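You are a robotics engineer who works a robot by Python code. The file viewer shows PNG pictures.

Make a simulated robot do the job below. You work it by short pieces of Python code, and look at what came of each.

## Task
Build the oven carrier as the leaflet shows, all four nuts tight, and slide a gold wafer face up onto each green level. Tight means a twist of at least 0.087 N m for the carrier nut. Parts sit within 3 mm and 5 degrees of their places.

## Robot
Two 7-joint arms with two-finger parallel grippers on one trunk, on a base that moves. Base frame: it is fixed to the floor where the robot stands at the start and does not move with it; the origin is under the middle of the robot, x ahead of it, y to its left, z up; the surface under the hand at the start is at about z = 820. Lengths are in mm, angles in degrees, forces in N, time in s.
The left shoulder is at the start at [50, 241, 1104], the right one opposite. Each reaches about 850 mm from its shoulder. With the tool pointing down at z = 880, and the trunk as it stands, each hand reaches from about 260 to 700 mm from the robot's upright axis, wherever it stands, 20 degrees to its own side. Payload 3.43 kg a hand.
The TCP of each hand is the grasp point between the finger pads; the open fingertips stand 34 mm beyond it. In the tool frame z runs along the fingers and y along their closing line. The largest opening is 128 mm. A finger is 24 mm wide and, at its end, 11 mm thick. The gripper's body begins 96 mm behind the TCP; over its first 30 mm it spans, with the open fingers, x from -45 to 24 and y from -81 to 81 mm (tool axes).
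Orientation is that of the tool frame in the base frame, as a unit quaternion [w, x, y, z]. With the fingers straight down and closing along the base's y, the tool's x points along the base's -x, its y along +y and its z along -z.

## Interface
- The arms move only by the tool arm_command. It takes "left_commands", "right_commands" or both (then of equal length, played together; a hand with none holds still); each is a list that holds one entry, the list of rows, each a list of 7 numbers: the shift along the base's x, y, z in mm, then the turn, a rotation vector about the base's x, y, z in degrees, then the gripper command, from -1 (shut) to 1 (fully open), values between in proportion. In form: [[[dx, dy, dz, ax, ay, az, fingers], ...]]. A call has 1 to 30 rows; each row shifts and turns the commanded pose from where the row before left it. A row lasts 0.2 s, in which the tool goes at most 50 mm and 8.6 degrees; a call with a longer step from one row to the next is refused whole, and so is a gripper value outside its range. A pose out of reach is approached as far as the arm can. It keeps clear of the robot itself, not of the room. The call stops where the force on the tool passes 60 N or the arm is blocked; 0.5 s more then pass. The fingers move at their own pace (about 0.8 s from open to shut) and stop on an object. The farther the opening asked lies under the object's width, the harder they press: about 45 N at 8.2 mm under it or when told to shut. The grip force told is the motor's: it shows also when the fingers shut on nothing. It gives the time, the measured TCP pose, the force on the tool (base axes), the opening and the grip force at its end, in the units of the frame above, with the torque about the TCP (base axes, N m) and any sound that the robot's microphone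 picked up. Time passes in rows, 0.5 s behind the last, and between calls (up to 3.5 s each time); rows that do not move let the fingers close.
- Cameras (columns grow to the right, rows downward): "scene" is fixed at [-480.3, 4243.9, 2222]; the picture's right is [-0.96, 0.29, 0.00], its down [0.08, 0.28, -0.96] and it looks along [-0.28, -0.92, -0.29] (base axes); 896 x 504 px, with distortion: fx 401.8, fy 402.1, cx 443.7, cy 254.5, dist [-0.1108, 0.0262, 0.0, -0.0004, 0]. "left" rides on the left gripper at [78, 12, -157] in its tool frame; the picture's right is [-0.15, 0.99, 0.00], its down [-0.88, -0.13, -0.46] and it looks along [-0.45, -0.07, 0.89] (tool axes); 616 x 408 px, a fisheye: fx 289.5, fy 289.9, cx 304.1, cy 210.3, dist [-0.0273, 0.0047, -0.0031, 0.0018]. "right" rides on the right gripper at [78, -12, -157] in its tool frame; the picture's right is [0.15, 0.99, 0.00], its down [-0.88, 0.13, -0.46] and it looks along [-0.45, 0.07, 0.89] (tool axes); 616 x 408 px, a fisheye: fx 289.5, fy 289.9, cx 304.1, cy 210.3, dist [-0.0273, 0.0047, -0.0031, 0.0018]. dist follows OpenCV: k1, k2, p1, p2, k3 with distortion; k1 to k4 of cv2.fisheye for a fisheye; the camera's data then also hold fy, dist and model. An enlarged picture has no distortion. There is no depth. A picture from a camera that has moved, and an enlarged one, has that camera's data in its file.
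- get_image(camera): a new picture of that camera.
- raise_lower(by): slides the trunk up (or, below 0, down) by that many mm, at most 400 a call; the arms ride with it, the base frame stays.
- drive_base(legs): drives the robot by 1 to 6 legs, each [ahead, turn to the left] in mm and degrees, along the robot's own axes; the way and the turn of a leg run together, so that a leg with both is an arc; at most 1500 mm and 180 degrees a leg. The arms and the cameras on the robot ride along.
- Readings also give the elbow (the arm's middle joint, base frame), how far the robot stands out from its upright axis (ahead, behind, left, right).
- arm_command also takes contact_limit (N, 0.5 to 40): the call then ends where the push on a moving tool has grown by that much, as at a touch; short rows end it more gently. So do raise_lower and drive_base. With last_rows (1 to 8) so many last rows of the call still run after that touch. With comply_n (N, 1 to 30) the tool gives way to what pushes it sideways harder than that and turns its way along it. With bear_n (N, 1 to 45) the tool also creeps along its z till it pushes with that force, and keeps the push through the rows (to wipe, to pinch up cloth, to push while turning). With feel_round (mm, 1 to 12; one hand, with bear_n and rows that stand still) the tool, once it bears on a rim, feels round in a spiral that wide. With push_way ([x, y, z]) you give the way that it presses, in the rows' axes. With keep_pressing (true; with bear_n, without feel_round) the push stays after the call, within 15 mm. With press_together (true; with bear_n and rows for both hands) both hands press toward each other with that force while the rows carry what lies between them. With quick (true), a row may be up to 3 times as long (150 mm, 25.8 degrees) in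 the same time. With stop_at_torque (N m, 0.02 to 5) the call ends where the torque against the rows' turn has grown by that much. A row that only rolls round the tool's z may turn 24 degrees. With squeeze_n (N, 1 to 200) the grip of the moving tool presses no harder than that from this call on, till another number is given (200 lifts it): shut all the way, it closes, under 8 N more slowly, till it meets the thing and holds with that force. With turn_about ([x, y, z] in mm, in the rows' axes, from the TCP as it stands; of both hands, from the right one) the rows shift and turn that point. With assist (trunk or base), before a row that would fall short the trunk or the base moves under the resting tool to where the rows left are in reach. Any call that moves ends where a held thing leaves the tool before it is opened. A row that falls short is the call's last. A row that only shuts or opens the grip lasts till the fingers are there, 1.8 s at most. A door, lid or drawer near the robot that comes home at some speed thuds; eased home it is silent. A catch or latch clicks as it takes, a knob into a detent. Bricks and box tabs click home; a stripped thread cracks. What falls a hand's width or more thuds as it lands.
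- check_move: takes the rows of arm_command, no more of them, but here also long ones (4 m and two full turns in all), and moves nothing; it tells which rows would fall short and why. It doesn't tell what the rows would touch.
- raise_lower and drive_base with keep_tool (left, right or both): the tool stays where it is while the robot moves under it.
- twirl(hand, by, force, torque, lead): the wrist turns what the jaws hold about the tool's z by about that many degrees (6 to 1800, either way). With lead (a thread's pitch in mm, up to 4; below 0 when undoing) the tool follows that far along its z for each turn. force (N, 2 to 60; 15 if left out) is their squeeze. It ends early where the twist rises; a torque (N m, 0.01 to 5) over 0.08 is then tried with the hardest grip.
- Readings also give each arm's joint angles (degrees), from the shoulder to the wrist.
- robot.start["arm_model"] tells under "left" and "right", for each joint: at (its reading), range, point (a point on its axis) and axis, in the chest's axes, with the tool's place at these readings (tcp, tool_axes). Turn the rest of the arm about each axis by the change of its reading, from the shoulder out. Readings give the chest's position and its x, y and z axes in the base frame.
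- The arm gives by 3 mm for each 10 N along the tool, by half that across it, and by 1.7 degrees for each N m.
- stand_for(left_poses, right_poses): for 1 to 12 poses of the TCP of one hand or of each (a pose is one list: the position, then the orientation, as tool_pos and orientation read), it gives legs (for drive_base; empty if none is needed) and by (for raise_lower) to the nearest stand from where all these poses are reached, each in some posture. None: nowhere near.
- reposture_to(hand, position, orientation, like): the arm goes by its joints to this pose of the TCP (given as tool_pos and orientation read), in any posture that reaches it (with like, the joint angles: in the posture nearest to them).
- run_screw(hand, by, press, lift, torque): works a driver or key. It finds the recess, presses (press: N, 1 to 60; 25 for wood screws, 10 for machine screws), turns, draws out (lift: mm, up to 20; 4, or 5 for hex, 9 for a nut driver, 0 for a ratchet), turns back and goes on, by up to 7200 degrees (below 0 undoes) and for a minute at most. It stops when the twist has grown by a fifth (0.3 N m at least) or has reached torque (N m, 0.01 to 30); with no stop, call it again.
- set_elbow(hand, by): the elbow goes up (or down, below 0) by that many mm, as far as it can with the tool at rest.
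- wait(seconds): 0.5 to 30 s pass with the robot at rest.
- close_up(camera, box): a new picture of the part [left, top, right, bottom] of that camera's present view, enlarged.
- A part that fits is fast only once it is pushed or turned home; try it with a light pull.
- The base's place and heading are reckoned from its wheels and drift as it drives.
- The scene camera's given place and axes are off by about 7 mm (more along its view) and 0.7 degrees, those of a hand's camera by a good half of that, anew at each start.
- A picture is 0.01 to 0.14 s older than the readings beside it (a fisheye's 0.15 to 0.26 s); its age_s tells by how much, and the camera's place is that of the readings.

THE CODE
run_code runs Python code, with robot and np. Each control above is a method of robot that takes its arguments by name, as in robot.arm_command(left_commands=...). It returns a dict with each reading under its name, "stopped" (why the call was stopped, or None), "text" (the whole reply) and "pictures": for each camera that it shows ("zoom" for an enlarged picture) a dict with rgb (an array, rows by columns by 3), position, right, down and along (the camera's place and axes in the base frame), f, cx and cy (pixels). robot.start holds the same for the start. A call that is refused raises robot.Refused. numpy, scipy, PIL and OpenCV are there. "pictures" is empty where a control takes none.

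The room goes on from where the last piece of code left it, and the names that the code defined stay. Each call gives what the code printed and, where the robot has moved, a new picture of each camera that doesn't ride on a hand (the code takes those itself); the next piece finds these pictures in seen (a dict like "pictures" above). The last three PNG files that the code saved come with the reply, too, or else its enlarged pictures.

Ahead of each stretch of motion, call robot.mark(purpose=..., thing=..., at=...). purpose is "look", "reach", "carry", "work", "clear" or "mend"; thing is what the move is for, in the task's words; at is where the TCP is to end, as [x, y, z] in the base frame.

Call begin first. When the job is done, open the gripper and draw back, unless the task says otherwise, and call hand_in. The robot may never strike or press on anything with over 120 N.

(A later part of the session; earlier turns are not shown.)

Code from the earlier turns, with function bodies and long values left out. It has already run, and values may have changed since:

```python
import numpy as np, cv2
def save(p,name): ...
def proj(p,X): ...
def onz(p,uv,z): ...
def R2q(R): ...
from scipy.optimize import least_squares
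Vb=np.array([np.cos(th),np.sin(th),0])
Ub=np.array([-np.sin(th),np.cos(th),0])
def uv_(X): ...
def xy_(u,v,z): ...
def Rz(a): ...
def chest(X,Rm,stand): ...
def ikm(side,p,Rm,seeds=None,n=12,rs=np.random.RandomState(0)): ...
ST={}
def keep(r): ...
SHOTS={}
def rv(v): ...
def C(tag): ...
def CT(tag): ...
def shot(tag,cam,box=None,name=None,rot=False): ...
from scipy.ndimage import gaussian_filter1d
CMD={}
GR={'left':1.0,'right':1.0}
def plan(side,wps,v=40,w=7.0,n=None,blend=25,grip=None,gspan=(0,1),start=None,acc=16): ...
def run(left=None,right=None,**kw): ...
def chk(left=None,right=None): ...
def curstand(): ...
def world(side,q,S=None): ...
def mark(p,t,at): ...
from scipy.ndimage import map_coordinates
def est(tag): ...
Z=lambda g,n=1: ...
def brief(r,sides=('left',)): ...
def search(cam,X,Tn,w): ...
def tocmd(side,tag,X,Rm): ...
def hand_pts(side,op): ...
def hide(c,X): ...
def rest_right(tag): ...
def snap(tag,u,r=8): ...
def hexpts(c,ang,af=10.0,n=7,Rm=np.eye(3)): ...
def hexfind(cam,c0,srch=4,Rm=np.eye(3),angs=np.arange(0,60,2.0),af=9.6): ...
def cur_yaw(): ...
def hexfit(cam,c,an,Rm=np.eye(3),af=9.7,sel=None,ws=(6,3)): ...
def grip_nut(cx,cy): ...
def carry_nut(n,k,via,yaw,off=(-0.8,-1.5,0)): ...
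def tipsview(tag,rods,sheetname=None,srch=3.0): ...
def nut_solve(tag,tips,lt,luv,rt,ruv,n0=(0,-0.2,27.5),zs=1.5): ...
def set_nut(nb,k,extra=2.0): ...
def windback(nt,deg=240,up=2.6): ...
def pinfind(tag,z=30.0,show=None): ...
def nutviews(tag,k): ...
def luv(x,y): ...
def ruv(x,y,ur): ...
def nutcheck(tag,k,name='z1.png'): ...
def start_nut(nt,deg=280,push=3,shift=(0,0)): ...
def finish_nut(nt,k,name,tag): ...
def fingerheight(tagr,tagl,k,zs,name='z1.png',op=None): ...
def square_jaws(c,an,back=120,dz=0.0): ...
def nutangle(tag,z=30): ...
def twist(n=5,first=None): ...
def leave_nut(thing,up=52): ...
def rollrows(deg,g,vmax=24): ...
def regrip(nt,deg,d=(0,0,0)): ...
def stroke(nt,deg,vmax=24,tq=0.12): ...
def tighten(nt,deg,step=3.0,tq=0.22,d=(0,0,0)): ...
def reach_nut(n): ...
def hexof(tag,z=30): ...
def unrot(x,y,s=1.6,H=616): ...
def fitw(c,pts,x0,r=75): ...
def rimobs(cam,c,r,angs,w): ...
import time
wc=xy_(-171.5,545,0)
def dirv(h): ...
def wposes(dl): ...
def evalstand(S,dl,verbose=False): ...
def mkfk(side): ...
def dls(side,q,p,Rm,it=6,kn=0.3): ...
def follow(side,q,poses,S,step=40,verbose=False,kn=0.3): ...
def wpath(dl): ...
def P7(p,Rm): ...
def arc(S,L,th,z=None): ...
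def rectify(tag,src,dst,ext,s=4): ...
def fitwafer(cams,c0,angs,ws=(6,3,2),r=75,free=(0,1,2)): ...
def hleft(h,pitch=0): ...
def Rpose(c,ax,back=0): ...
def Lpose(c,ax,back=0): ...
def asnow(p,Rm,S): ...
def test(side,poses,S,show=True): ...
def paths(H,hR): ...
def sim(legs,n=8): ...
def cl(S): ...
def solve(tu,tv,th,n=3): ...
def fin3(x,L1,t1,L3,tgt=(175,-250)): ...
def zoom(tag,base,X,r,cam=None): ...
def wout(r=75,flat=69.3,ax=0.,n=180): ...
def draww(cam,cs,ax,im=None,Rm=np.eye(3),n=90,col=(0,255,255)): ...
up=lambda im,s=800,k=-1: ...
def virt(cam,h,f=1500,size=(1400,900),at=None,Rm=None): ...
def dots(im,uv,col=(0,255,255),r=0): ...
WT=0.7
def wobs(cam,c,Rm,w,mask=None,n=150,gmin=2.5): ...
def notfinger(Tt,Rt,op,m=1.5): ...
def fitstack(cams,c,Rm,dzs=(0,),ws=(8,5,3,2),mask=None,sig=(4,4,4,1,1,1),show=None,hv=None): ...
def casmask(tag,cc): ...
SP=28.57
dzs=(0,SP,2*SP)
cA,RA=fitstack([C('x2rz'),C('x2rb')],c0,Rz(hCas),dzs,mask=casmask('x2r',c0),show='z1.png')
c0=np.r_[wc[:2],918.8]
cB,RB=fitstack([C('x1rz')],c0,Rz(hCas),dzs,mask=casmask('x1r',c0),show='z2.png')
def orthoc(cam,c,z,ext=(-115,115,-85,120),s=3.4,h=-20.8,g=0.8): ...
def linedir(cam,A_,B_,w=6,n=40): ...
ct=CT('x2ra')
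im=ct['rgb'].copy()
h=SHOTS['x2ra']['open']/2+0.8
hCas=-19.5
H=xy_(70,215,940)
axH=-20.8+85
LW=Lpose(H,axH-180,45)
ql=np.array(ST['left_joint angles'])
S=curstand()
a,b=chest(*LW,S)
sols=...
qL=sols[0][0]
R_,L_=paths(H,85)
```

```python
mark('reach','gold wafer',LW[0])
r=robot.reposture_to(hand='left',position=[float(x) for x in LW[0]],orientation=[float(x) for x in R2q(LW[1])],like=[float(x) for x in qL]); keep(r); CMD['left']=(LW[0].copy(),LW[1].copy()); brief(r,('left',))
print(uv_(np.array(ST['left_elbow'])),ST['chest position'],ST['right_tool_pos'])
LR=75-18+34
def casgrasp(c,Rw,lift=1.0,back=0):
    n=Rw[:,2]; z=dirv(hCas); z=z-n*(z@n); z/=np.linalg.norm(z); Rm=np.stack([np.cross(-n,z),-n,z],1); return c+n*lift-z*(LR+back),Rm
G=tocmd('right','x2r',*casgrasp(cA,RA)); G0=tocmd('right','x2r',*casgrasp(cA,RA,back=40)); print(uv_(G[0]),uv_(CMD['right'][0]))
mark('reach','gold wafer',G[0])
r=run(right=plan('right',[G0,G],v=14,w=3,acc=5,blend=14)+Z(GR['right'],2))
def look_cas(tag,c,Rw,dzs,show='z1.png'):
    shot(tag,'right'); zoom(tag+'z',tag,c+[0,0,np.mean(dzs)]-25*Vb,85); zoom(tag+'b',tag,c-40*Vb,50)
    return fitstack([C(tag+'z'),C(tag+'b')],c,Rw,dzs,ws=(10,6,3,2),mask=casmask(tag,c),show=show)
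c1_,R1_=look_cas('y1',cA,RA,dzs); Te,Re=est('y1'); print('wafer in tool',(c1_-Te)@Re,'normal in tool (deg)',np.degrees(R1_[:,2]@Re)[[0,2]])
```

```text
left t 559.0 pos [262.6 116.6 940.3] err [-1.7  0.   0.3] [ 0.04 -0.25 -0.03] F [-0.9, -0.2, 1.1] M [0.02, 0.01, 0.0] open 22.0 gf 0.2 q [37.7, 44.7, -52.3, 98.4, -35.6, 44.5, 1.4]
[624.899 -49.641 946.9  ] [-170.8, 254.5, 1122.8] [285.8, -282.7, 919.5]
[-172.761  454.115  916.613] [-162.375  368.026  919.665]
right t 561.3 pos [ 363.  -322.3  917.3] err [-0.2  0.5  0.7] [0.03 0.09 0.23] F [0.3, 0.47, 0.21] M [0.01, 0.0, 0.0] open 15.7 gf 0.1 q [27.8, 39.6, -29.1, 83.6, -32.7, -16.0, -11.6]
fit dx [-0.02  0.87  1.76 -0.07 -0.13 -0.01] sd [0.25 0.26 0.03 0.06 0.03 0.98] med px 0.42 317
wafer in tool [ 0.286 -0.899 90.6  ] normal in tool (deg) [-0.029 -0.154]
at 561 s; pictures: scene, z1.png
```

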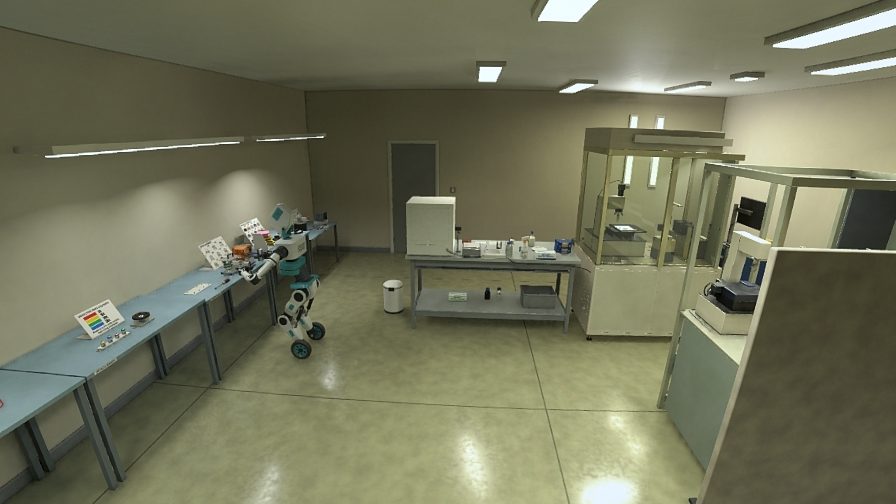

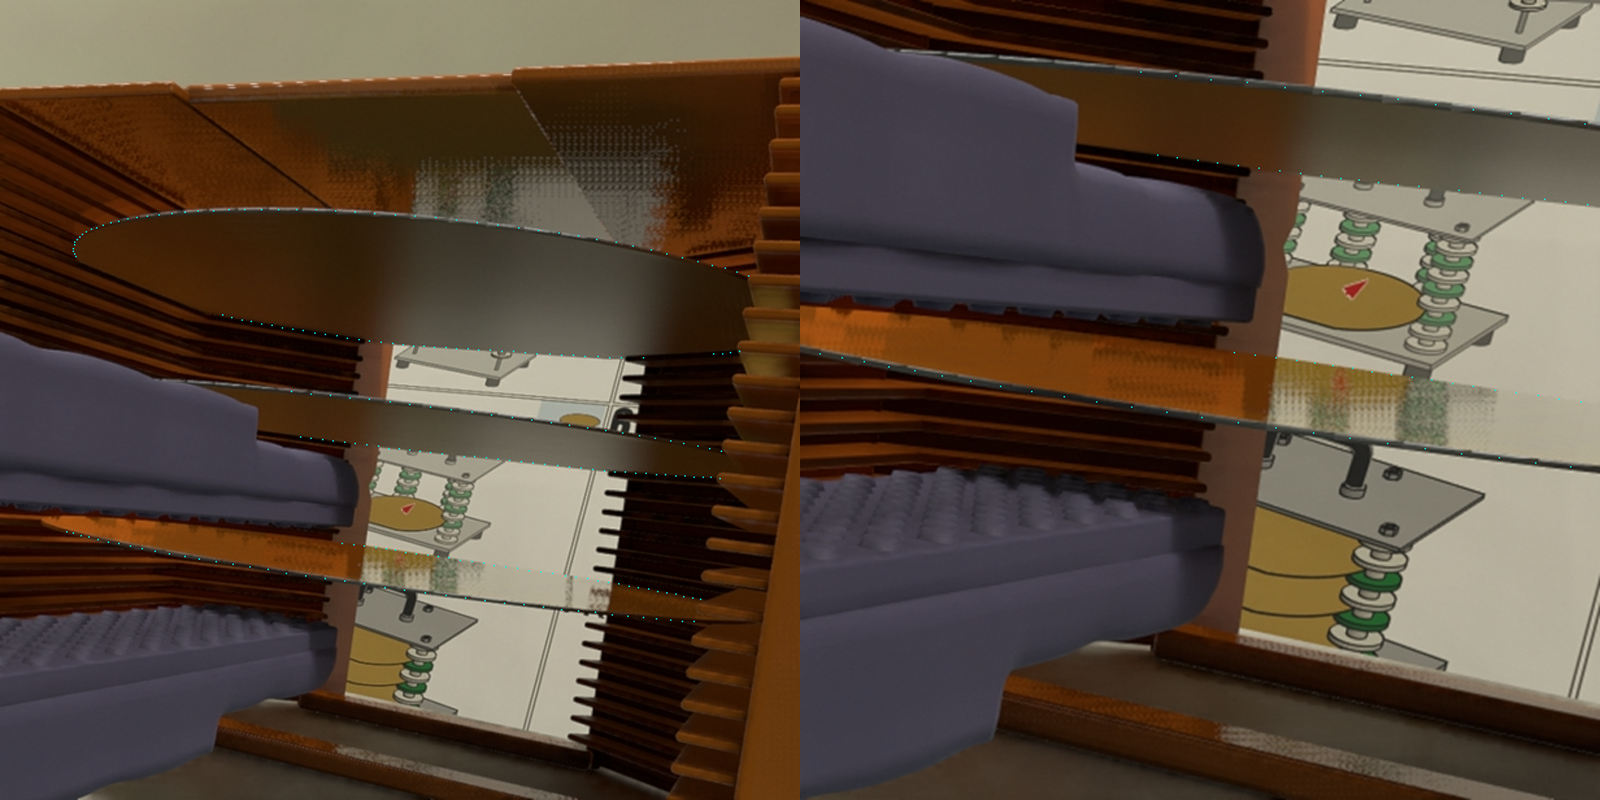

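```python
g=GR['right']
r=run(right=[[0,0,1.8,0,0,0,g],[0,0,0,0,0,0,-1]]+Z(-1,3))
def inhand(tag,side,c0,R0,ws=(8,5,3,2),show='z1.png',sig=(3,3,3,1.5,1.5,1.5),extra=None,zooms=((0,0,0,95),)):
    """wafer's pose in the tool's frame"""
    shot(tag,side); ct=CT(tag); cams=[]
    for i,(dx,dy,dz,rr) in enumerate(zooms):
        u=proj(ct,np.array(c0)+[dx,dy,dz]); x0=int(np.clip(u[0]-rr,0,616-2*rr)); y0=int(np.clip(u[1]-rr,0,408-2*rr)); shot(tag+'z%d'%i,side,[x0,y0,x0+2*rr,y0+2*rr]); cams.append(CT(tag+'z%d'%i))
    nf=notfinger(np.zeros(3),np.eye(3),max(SHOTS[tag]['open'],0)); m=nf if extra is None else (lambda cam,X,Pl:nf(cam,X)&extra(cam,X,Pl))
    c,Rm=fitstack(cams,c0,R0,ws=ws,mask=m,sig=sig,show=show,hv=-1 if side=='right' else 1)
    print('wafer in tool',c.round(2),'roll,pitch (deg)',np.degrees(Rm[:,2])[[0,2]].round(2)); return c,Rm
RWR=np.array([[0,0,1.],[-1,0,0],[0,-1,0]]).T   # wafer axes in the right tool
shot('y2','right'); zoom('y2z','y2',c1_+[0,0,28]-25*Vb,85); zoom('y2b','y2',c1_-40*Vb,50); zoom('y2c','y2',c1_-30*Vb,85)
c2_,R2_=fitstack([C('y2z')],c1_+[0,0,SP],R1_,(0,SP),ws=(10,6,3,2),mask=casmask('y2',c1_)); Te,Re=est('y2'); print('slot in tool',(c2_-R2_[:,2]*SP-Te)@Re,np.degrees(R2_[:,2]@Re)[[0,2]])
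c3_,R3_=fitstack([C('y2c'),C('y2b')],Te+Re@[0.3,0,90.6],R1_,ws=(6,3,2),mask=casmask('y2',c1_),show='z1.png',sig=(1,1,3,1,1,1)); print('wafer in tool',(c3_-Te)@Re,np.degrees(R3_[:,2]@Re)[[0,2]])
```

```text
right t 562.6 pos [ 364.1 -323.6  917.5] err [ 0.9 -0.8 -0.9] [0.18 0.3  0.34] F [0.23, -0.16, -0.14] M [0.08, 0.08, 0.02] open 0.0 gf 41.7 q [28.2, 40.1, -29.8, 84.0, -31.7, -16.5, -11.7]
fit dx [ 1.79 -0.5  -0.57  0.13  0.15  0.08] sd [0.5  0.43 0.08 0.08 0.05 1.01] med px 0.23 174
slot in tool [-0.32   0.165 91.386] [ 0.047 -0.195]
fit dx [-0.01  0.09  1.3  -0.31 -0.51  0.1 ] sd [1.   0.98 0.09 0.16 0.07 1.1 ] med px 0.33 84
wafer in tool [ 0.211 -1.304 90.589] [-0.408 -0.839]
at 563 s; pictures: scene, z1.png
```

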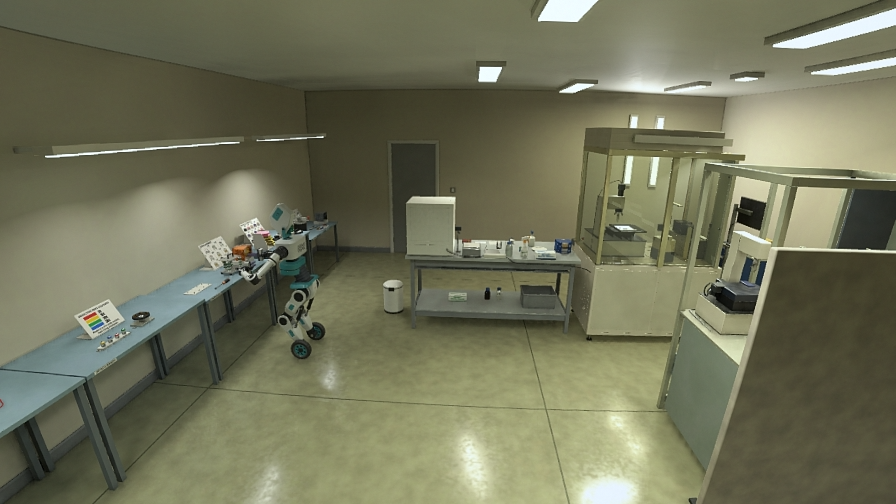

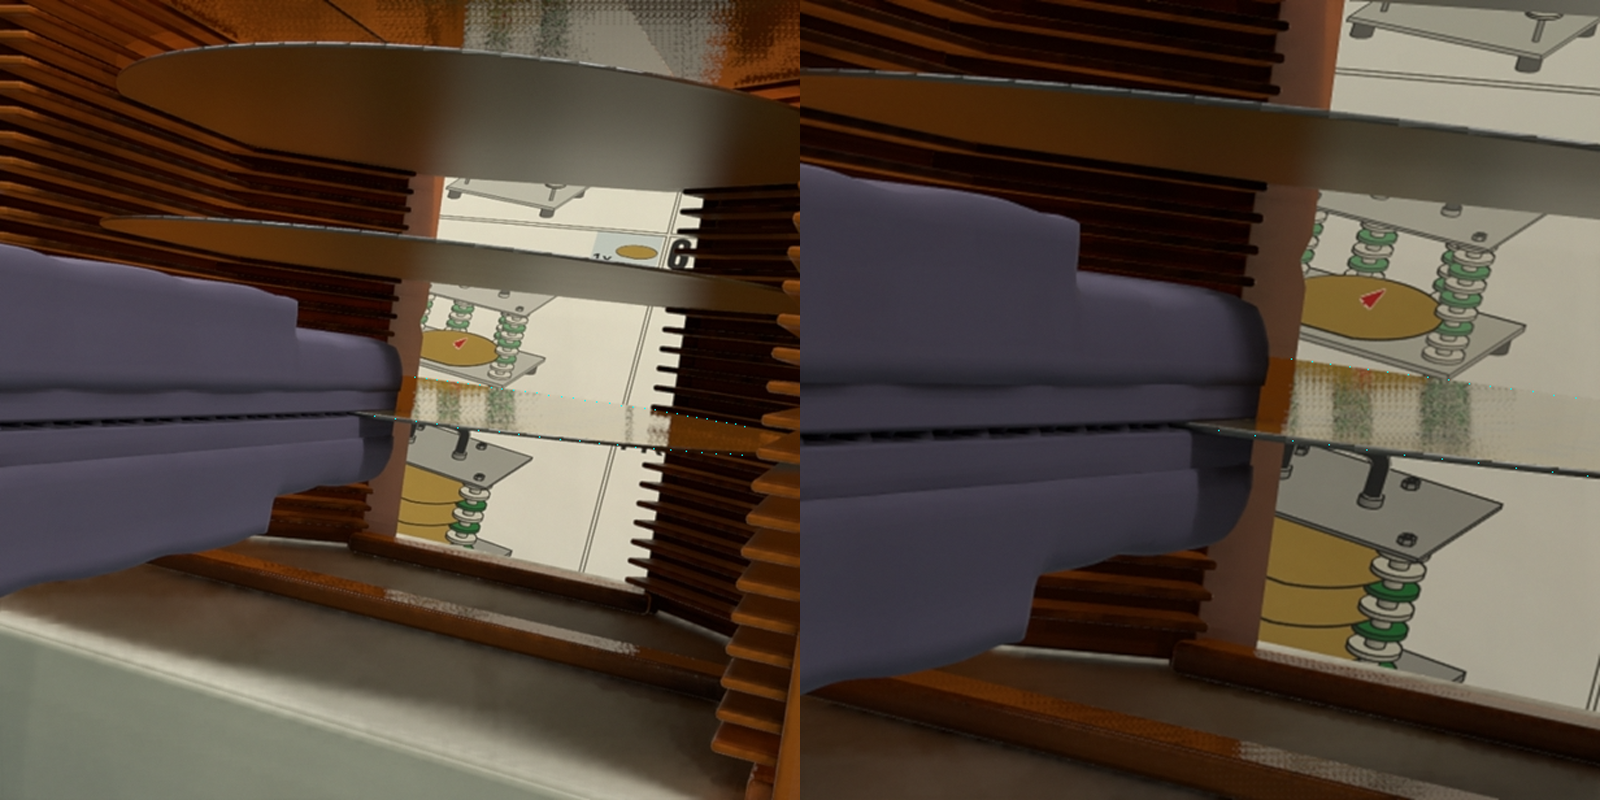

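```python
p0,R0=CMD['right']; P1=p0-100*dirv(hCas)+[0,0,-0.4]
mark('carry','gold wafer',Rpose(H,axH)[0])
r=run(right=plan('right',[(P1,None)],v=9,acc=2.5)+Z(-1,2),contact_limit=3)
cw,Rw=inhand('y3','right',[0.2,-1.0,90.6],RWR,zooms=((20,0,0,85),(0,0,-40,50)))
print(np.degrees(np.arctan2(Rw[0,0],Rw[2,0])))
```

```text
right t 567.5 pos [ 269.8 -289.4  919. ] err [ 0.9 -0.   1. ] [-0.08  0.11  0.21] F [0.07, -0.28, -0.12] M [0.05, 0.03, 0.04] open 0.0 gf 41.5 q [6.3, 48.7, -18.9, 106.6, -34.5, -23.2, -8.0]
fit dx [ 0.07  3.15 -0.26 -1.4  -0.71 -0.08] sd [3.01 0.37 0.15 0.14 0.08 1.53] med px 0.44 100
wafer in tool [-2.95 -0.74 90.67] roll,pitch (deg) [-1.4  -0.71]
0.06722578088614811
at 568 s; pictures: scene, z1.png
```

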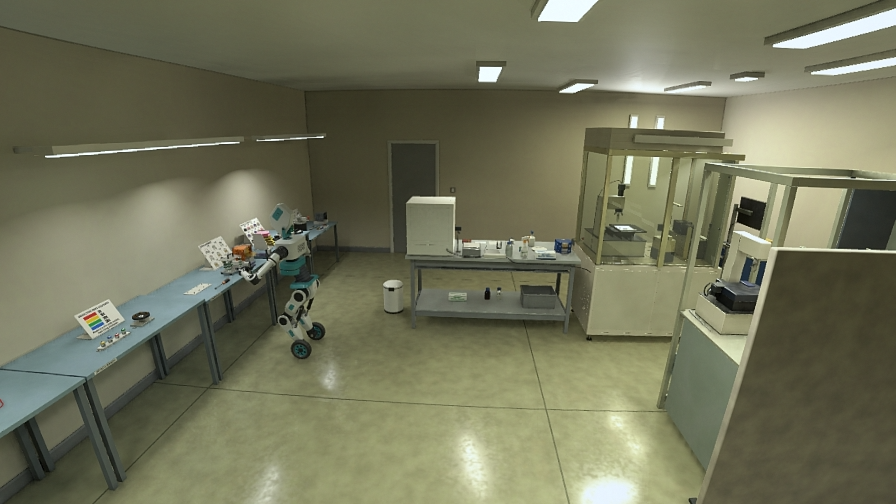

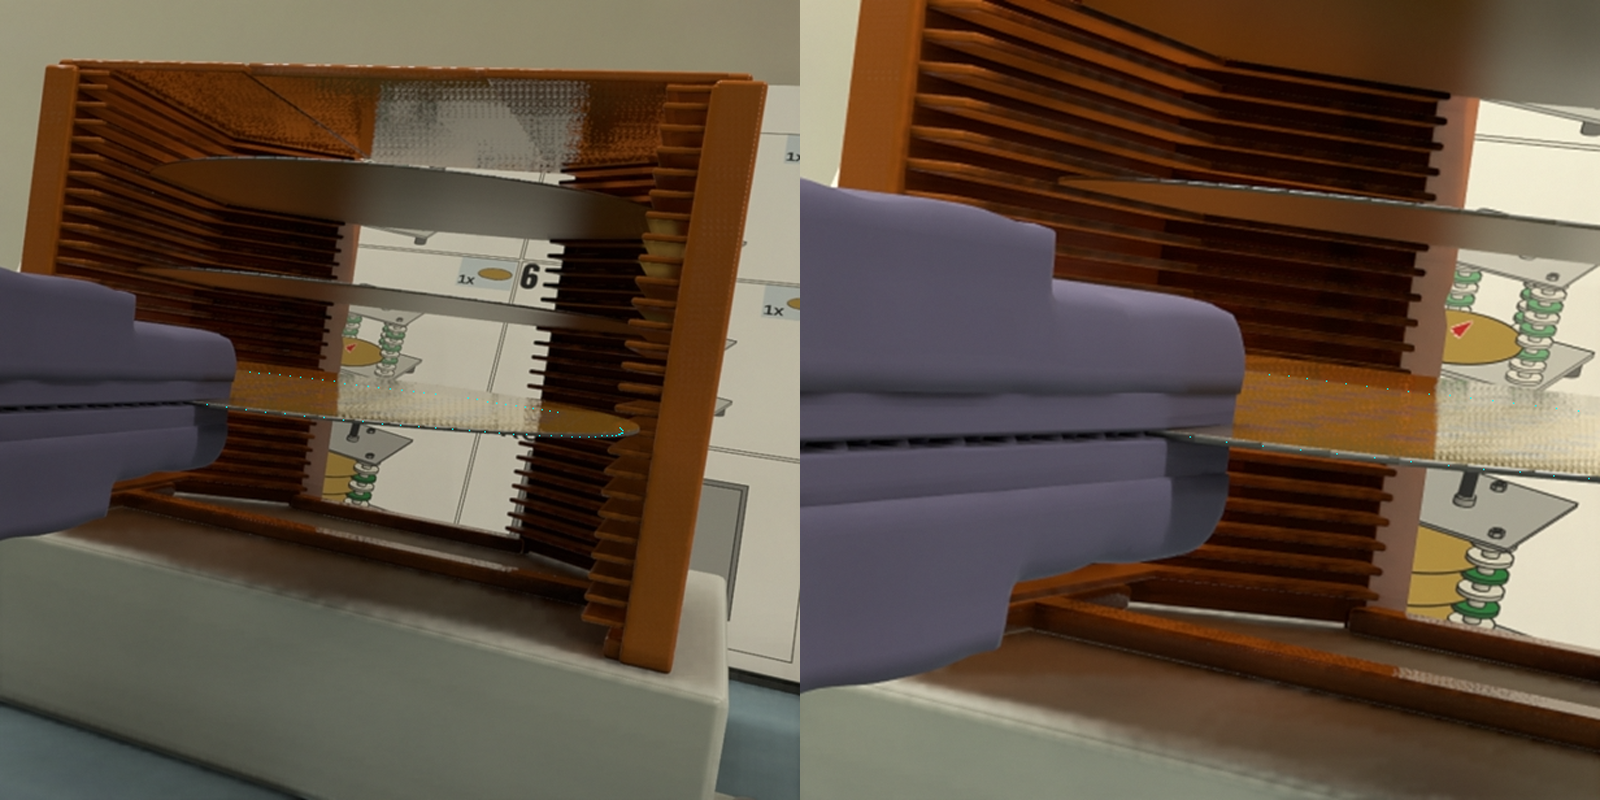

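```python
import io,contextlib
def edgeimg(cam,sg=1.0):
    if '_E' not in cam:
        im=cv2.GaussianBlur(cam['rgb'].astype(np.float32),(0,0),sg); cam['_E']=(np.gradient(im,axis=1),np.gradient(im,axis=0))
    return cam['_E']
def wscore(cams,c,Rm,mask):
    P,T,a=wout(n=120); Nn=np.stack([T[:,1],-T[:,0],0*a],1); tot=0
    for cam,m in zip(cams,mask):
        cl_=Rm.T@(cam['position']-c); near=((cl_-P)*Nn).sum(1)>0; Pl=P.copy(); Pl[:,2]=np.sign(cl_[2])*WT/2*np.where(near,-1,1)
        X=c+Pl@Rm.T; uv=proj(cam,X); tt=proj(cam,X+0.05*T@Rm.T)-uv; tt/=np.linalg.norm(tt,axis=1)[:,None]+1e-12; gx,gy=edgeimg(cam)
        ok=m&(uv[:,0]>2)&(uv[:,0]<613)&(uv[:,1]>2)&(uv[:,1]<613); i,j=np.round(uv[ok,1]).astype(int),np.round(uv[ok,0]).astype(int)
        g=np.linalg.norm(gx[i,j]*(-tt[ok,1:2])+gy[i,j]*tt[ok,0:1],axis=1); tot+=np.minimum(g,12).sum()
    return tot
def coarse(cams,c0,R0,pivot,maskf,dz=np.arange(-1,1.01,0.25),rl=np.arange(-2,2.1,0.25),pt=np.arange(-3,3.1,0.25)):
    X=c0+wout(n=120)[0]@R0.T; mask=[maskf(cam,X,wout(n=120)[0]) for cam in cams]; out=[]
    for a in rl:
        for b in pt:
            Rm=R0@rv([a,b,0]); cc=c0+R0@pivot-Rm@pivot
            for d in dz: out.append((wscore(cams,cc+R0[:,2]*d,Rm,mask),a,b,d))
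    out.sort(reverse=True); print('coarse',[tuple(round(float(x),2) for x in o) for o in out[:3]]); _,a,b,d=out[0]; Rm=R0@rv([a,b,0]); return c0+R0@pivot-Rm@pivot+R0[:,2]*d,Rm
def inhand(tag,side,c0,R0,piv,show='z1.png',sig=(2,2,2,1,1,1),extra=None,zooms=((0,0,0,95),),new=True,**kw):
    if new: shot(tag,side)
    ct=CT(tag); cams=[]
    for i,(dx,dy,dz,rr) in enumerate(zooms):
        if new: u=proj(ct,np.array(c0)+[dx,dy,dz]); x0=int(np.clip(u[0]-rr,0,616-2*rr)); y0=int(np.clip(u[1]-rr,0,408-2*rr)); shot(tag+'z%d'%i,side,[x0,y0,x0+2*rr,y0+2*rr])
        cams.append(CT(tag+'z%d'%i))
    nf=notfinger(np.zeros(3),np.eye(3),max(SHOTS[tag]['open'],0) if SHOTS[tag]['open']>2 else -3); m=nf if extra is None else (lambda cam,X,Pl:nf(cam,X)&extra(cam,X,Pl))
    c,Rm=coarse(cams,np.array(c0,float),R0,np.array(piv,float),m,**kw)
    c,Rm=fitstack(cams,c,Rm,ws=(3,2,2),mask=m,sig=sig,show=show,hv=-1 if side=='right' else 1)
    print('wafer in tool',c.round(2),'roll,pitch (deg)',np.degrees(Rm[:,2])[[0,2]].round(2)); return c,Rm
t0=time.time(); cw,Rw=inhand('y3','right',[0.2,0,90.6],RWR,[-66,0,0],zooms=((20,0,0,85),(0,0,-40,50)),new=False); print(time.time()-t0)
```

```text
coarse [(904.85, -1.25, -1.75, 0.0), (902.21, -1.25, -1.5, 0.75), (895.25, -1.5, -1.5, 0.5)]
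fit dx [-0.1   0.27  0.04 -0.03 -0.04 -0.05] sd [2.03 0.2  0.15 0.09 0.06 1.01] med px 0.24 115
wafer in tool [-0.09 -2.05 90.47] roll,pitch (deg) [-1.28 -1.78]
6.107159376144409
at 568 s; pictures: z1.png
```

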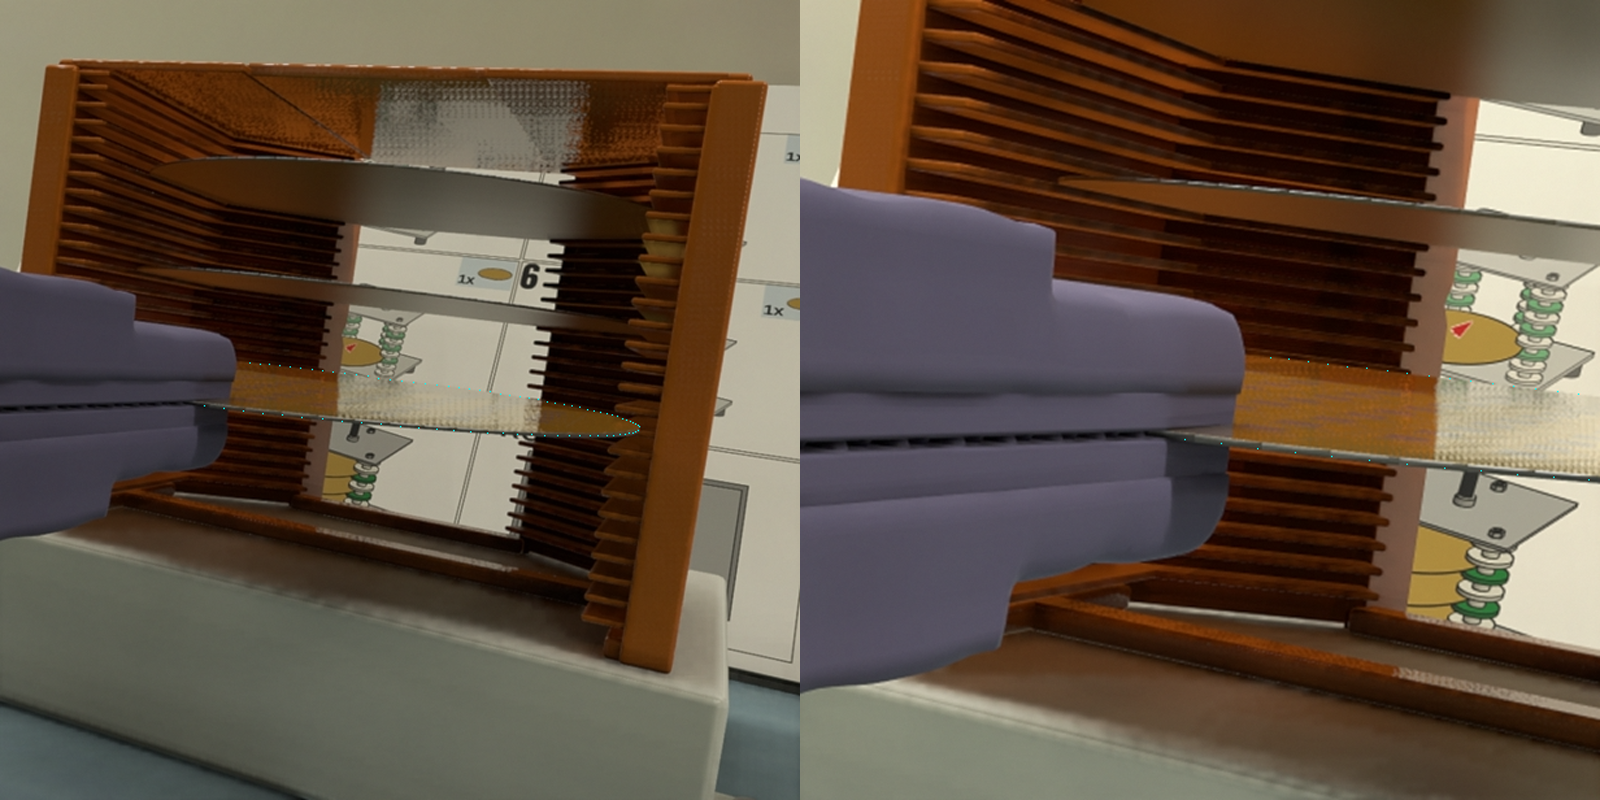

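```python
def holdpose(c,Rww,cw,Rw):
    """tool pose that puts the wafer (cw,Rw in the tool) at c,Rww"""
    Rt=Rww@Rw.T; return np.array(c,float)-Rt@cw,Rt
def swing(side,cw,wps,**kw):
    """plan the path of the wafer's centre (wps: centre, tool axes) and give the rows of the TCP"""
    p0,R0=CMD[side]; rows=plan(side,wps,start=(p0+R0@cw,R0),**kw); c,Rm=p0+R0@cw,R0; out=[]; p=p0
    for r_ in rows:
        c=c+np.array(r_[:3]); Rm=rv(r_[3:6])@Rm; q=c-Rm@cw; out.append([*map(float,q-p),*r_[3:]]); p=q
    return out
p0,R0=CMD['right']; cnow=p0+R0@cw; RH=holdpose(H,Rz(axH),cw,Rw)
rows=swing('right',cw,[(cnow-62*dirv(hCas),R0),(H,RH[1])],v=30,w=6,acc=7,blend=30)+Z(-1,2); print(len(rows),max(np.linalg.norm(r_[:3]) for r_ in rows))
c,Rm=p0.copy(),R0.copy()
for r_ in rows[:9]: c=c+r_[:3]; Rm=rv(r_[3:6])@Rm; print(uv_(c+Rm@cw).round(0),end=' ')
r=chk(right=rows)
if 'every row is in reach' in r['text']:
    r=run(right=rows)
    cw,Rw=inhand('y4','right',cw,Rw,[-66,0,0],zooms=((20,0,0,85),(0,0,-40,50)),rl=np.arange(-1,3.1,0.25),pt=np.arange(-1.5,4.1,0.25))
    shot('y4l','left'); save(np.hstack([np.rot90(SHOTS['y4l']['rgb'],1),np.rot90(SHOTS['y4']['rgb'],-1)]),'z2.png')
```

```text
23 21.909878400919304
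[-173.  441.  920.] [-173.  430.  920.] [-174.  413.  920.] [-172.  391.  920.] [-161.  374.  921.] [-145.  362.  922.] [-128.  351.  924.] [-112.  340.  925.] [-95. 328. 927.] every row is in reach
right t 572.3 pos [185.9 -92.  942.1] err [-0.7  0.4  1.3] [-0.21  0.19  0.1 ] F [-0.03, -0.19, -0.56] M [-0.03, 0.0, -0.01] open 0.0 gf 41.9 q [21.7, 49.8, -20.2, 87.9, -40.7, 74.5, 6.8]
coarse [(1016.53, 0.0, 0.25, 0.75), (1016.26, 0.25, 0.25, 0.75), (985.15, 0.25, 0.25, 1.0)]
fit dx [ 0.17 -0.06 -0.01  0.19 -0.05  0.08] sd [2.13 0.21 0.15 0.09 0.06 1.05] med px 0.26 112
wafer in tool [-0.04 -2.5  90.63] roll,pitch (deg) [-1.09 -1.59]
at 572 s; pictures: scene, z1.png, z2.png
```

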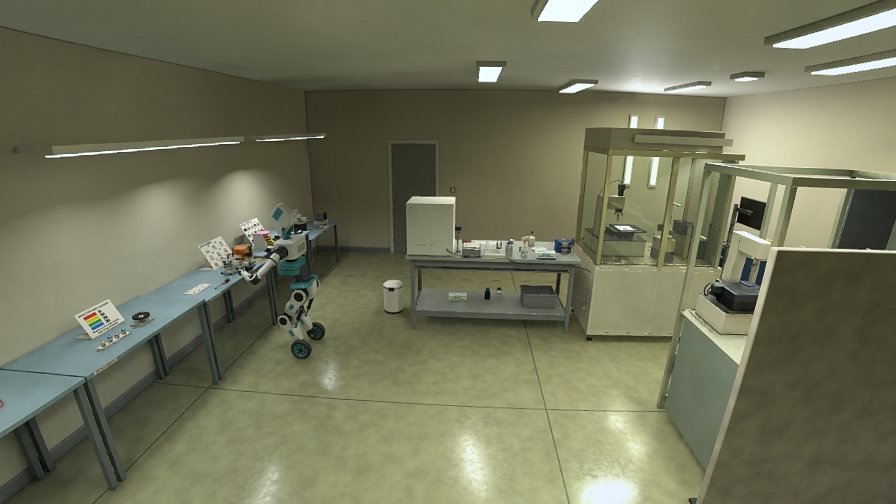

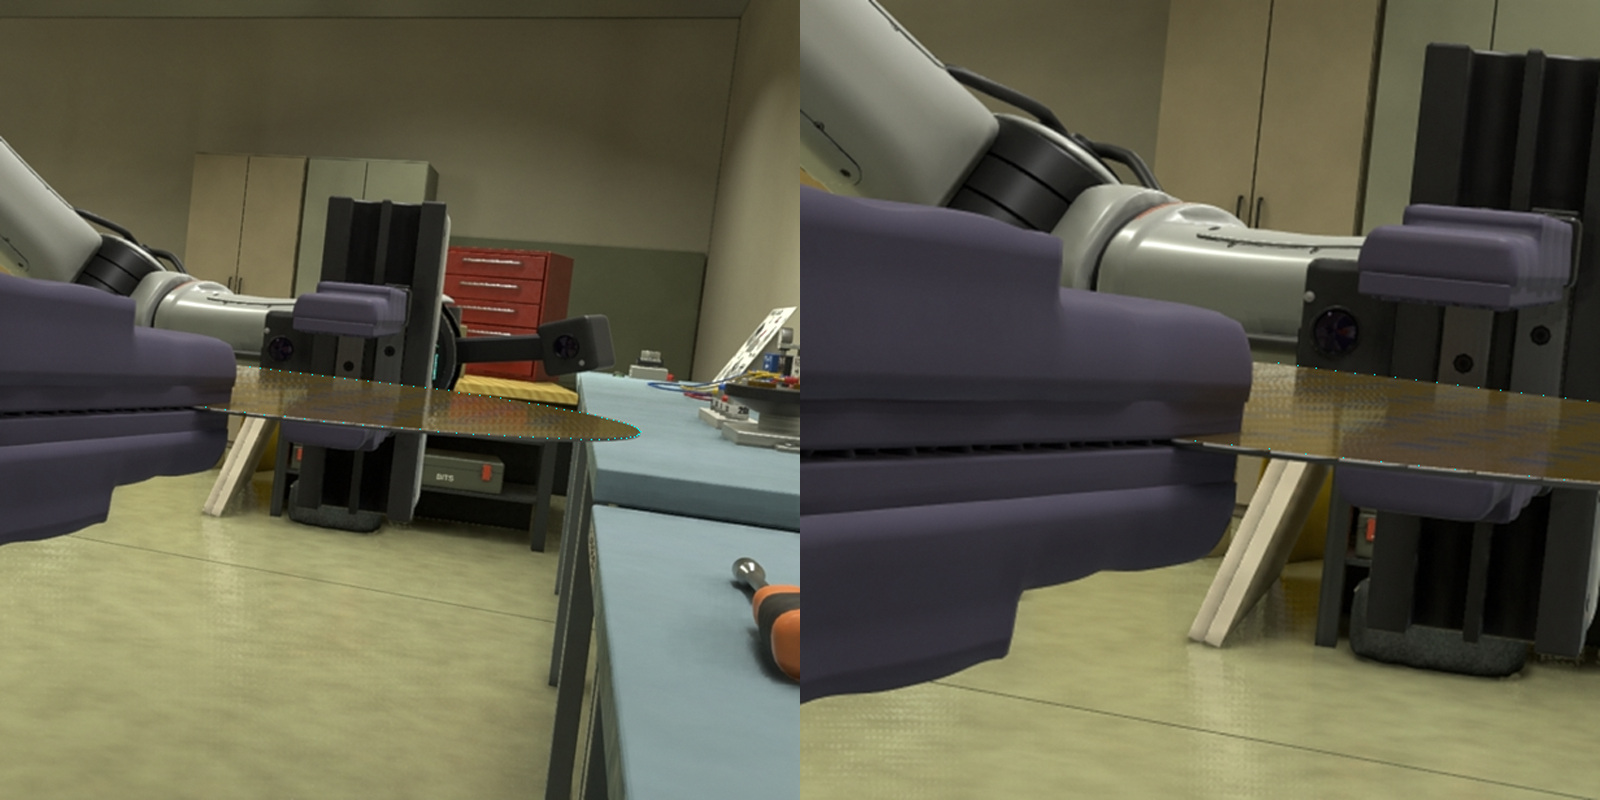

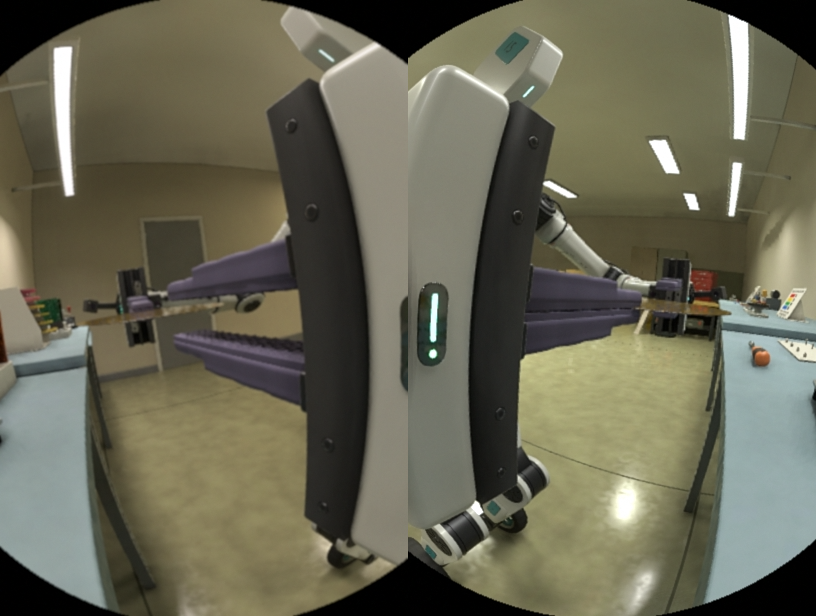

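```python
def inleft(tagr,tagl,cw,Rw):
    Tr,Rr=est(tagr); Tl,Rl=est(tagl); return (Tr+Rr@cw-Tl)@Rl, Rl.T@Rr@Rw
def othermask(tagr,tagl):
    Tr,Rr=est(tagr); Tl,Rl=est(tagl); nf=notfinger((Tr-Tl)@Rl,Rl.T@Rr,-3,m=3); return lambda cam,X,Pl:nf(cam,X)
cl0,Rl0=inleft('y4','y4l',cw,Rw); print(cl0,np.degrees(Rl0[:,2])[[0,2]],np.degrees(np.arctan2(-Rl0[0,0],-Rl0[2,0])))
cl,Rl=inhand('y4l','left',cl0,Rl0,[0,0,0],zooms=((0,0,0,70),(25,0,-10,45)),extra=othermask('y4','y4l'),dz=np.arange(-4,4.1,0.33),rl=np.arange(-1.2,1.3,0.3),pt=np.arange(-1.2,1.3,0.3),sig=(3,3,3,1,1,1))
print(np.degrees(np.arctan2(-Rl[0,0],-Rl[2,0])))
```

```text
[  1.414   0.856 132.419] [ 0.525 -0.628] -8.757754968973712
coarse [(1375.89, 0.0, -0.3, -0.04), (1348.29, -0.3, -0.3, -0.37), (1334.94, -0.3, -0.6, -0.04)]
fit dx [-5.59  0.11 -0.46 -0.15 -0.    0.02] sd [2.76 0.44 0.14 0.04 0.05 0.98] med px 0.21 186
wafer in tool [  0.45   0.4  137.93] roll,pitch (deg) [ 0.33 -0.35]
-8.739033582796619
at 572 s; pictures: z1.png
```

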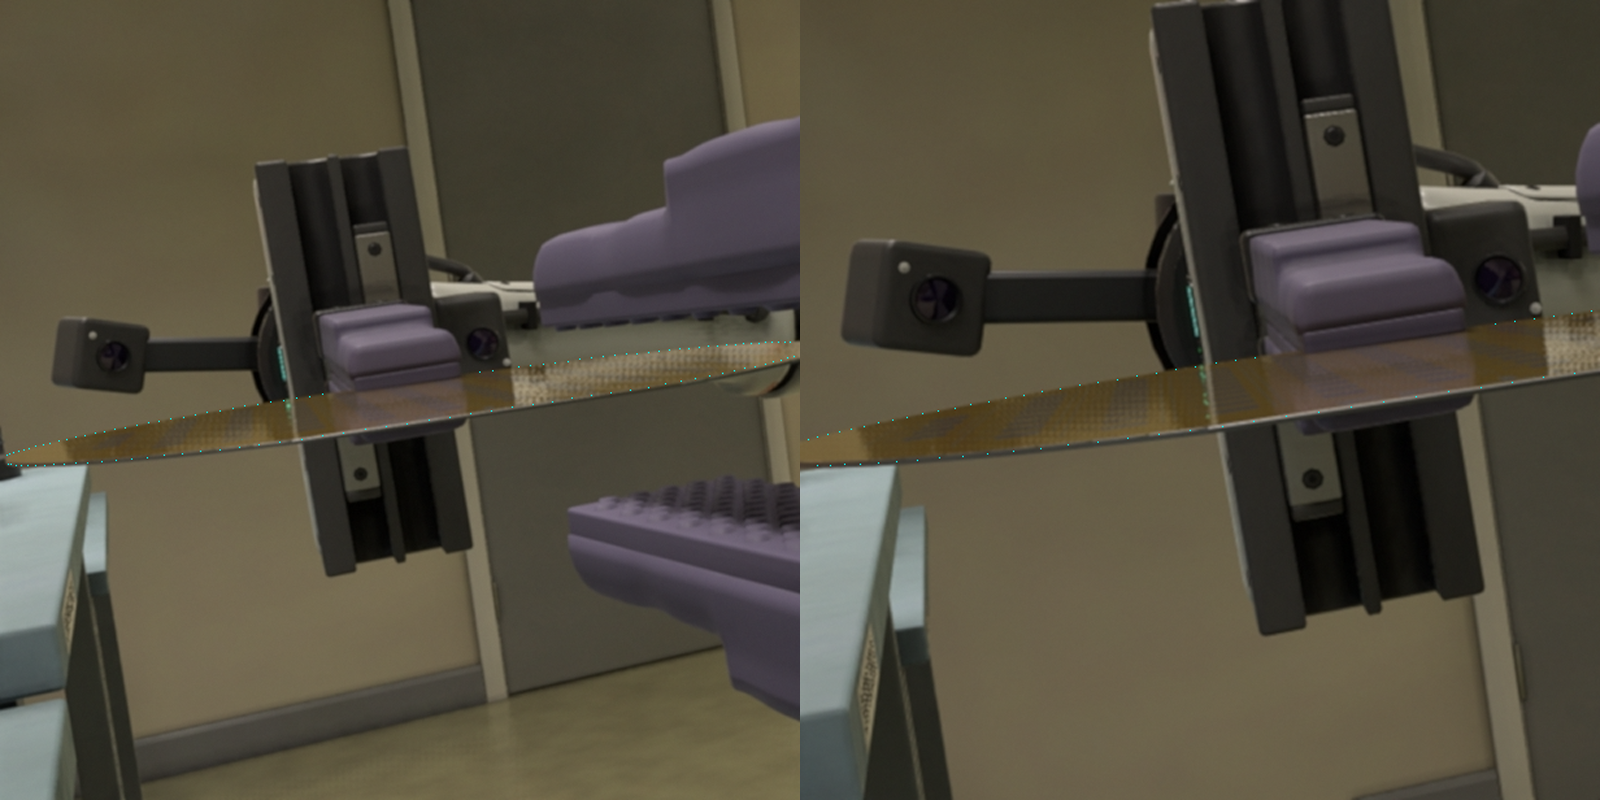

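```python
cl,Rl=inhand('y4l','left',cl,Rl,[0,0,0],zooms=((30,0,0,60),(-45,0,-10,45)),extra=othermask('y4','y4l'),dz=np.arange(-1,1.1,0.25),rl=[0],pt=[0],sig=(6,6,3,1,1,1))
print(np.degrees(np.arctan2(-Rl[0,0],-Rl[2,0])))
def fingerdots(cam,T,Rt,op,im):
    h=op/2+0.8
    for sy in (-1,1): dots(im,proj(cam,T+np.array([[x,sy*h,34] for x in np.linspace(-11.6,11.6,12)]+[[sx*11.6,sy*h,z] for z in np.linspace(10,34,9) for sx in(-1,1)])@Rt.T),(255,0,0))
    return im
Tr,Rr=est('y4'); Tl,Rl_=est('y4l')
im1=fingerdots(C('y4z1'),Tl,Rl_,22,SHOTS['y4z1']['rgb'].copy()); dots(im1,proj(C('y4z1'),C('y4l')['position']),(255,0,0),2)
im2=fingerdots(C('y4lz0'),Tr,Rr,0,SHOTS['y4lz0']['rgb'].copy()); dots(im2,proj(C('y4lz0'),C('y4')['position']),(255,0,0),2); fingerdots(C('y4lz0'),Tl,Rl_,22,im2)
save(np.hstack([up(im1),up(im2,k=1)]),'z2.png')
```

```text
coarse [(1154.22, 0.0, 0.0, 0.0), (1035.17, 0.0, 0.0, 0.25), (925.45, 0.0, 0.0, -0.25)]
fit dx [ 3.08  0.75  0.17 -0.04 -0.08  0.32] sd [0.84 0.25 0.05 0.04 0.04 2.45] med px 0.28 154
wafer in tool [  0.19   0.55 134.77] roll,pitch (deg) [ 0.28 -0.28]
-8.417381013710937
at 572 s; pictures: z1.png, z2.png
```

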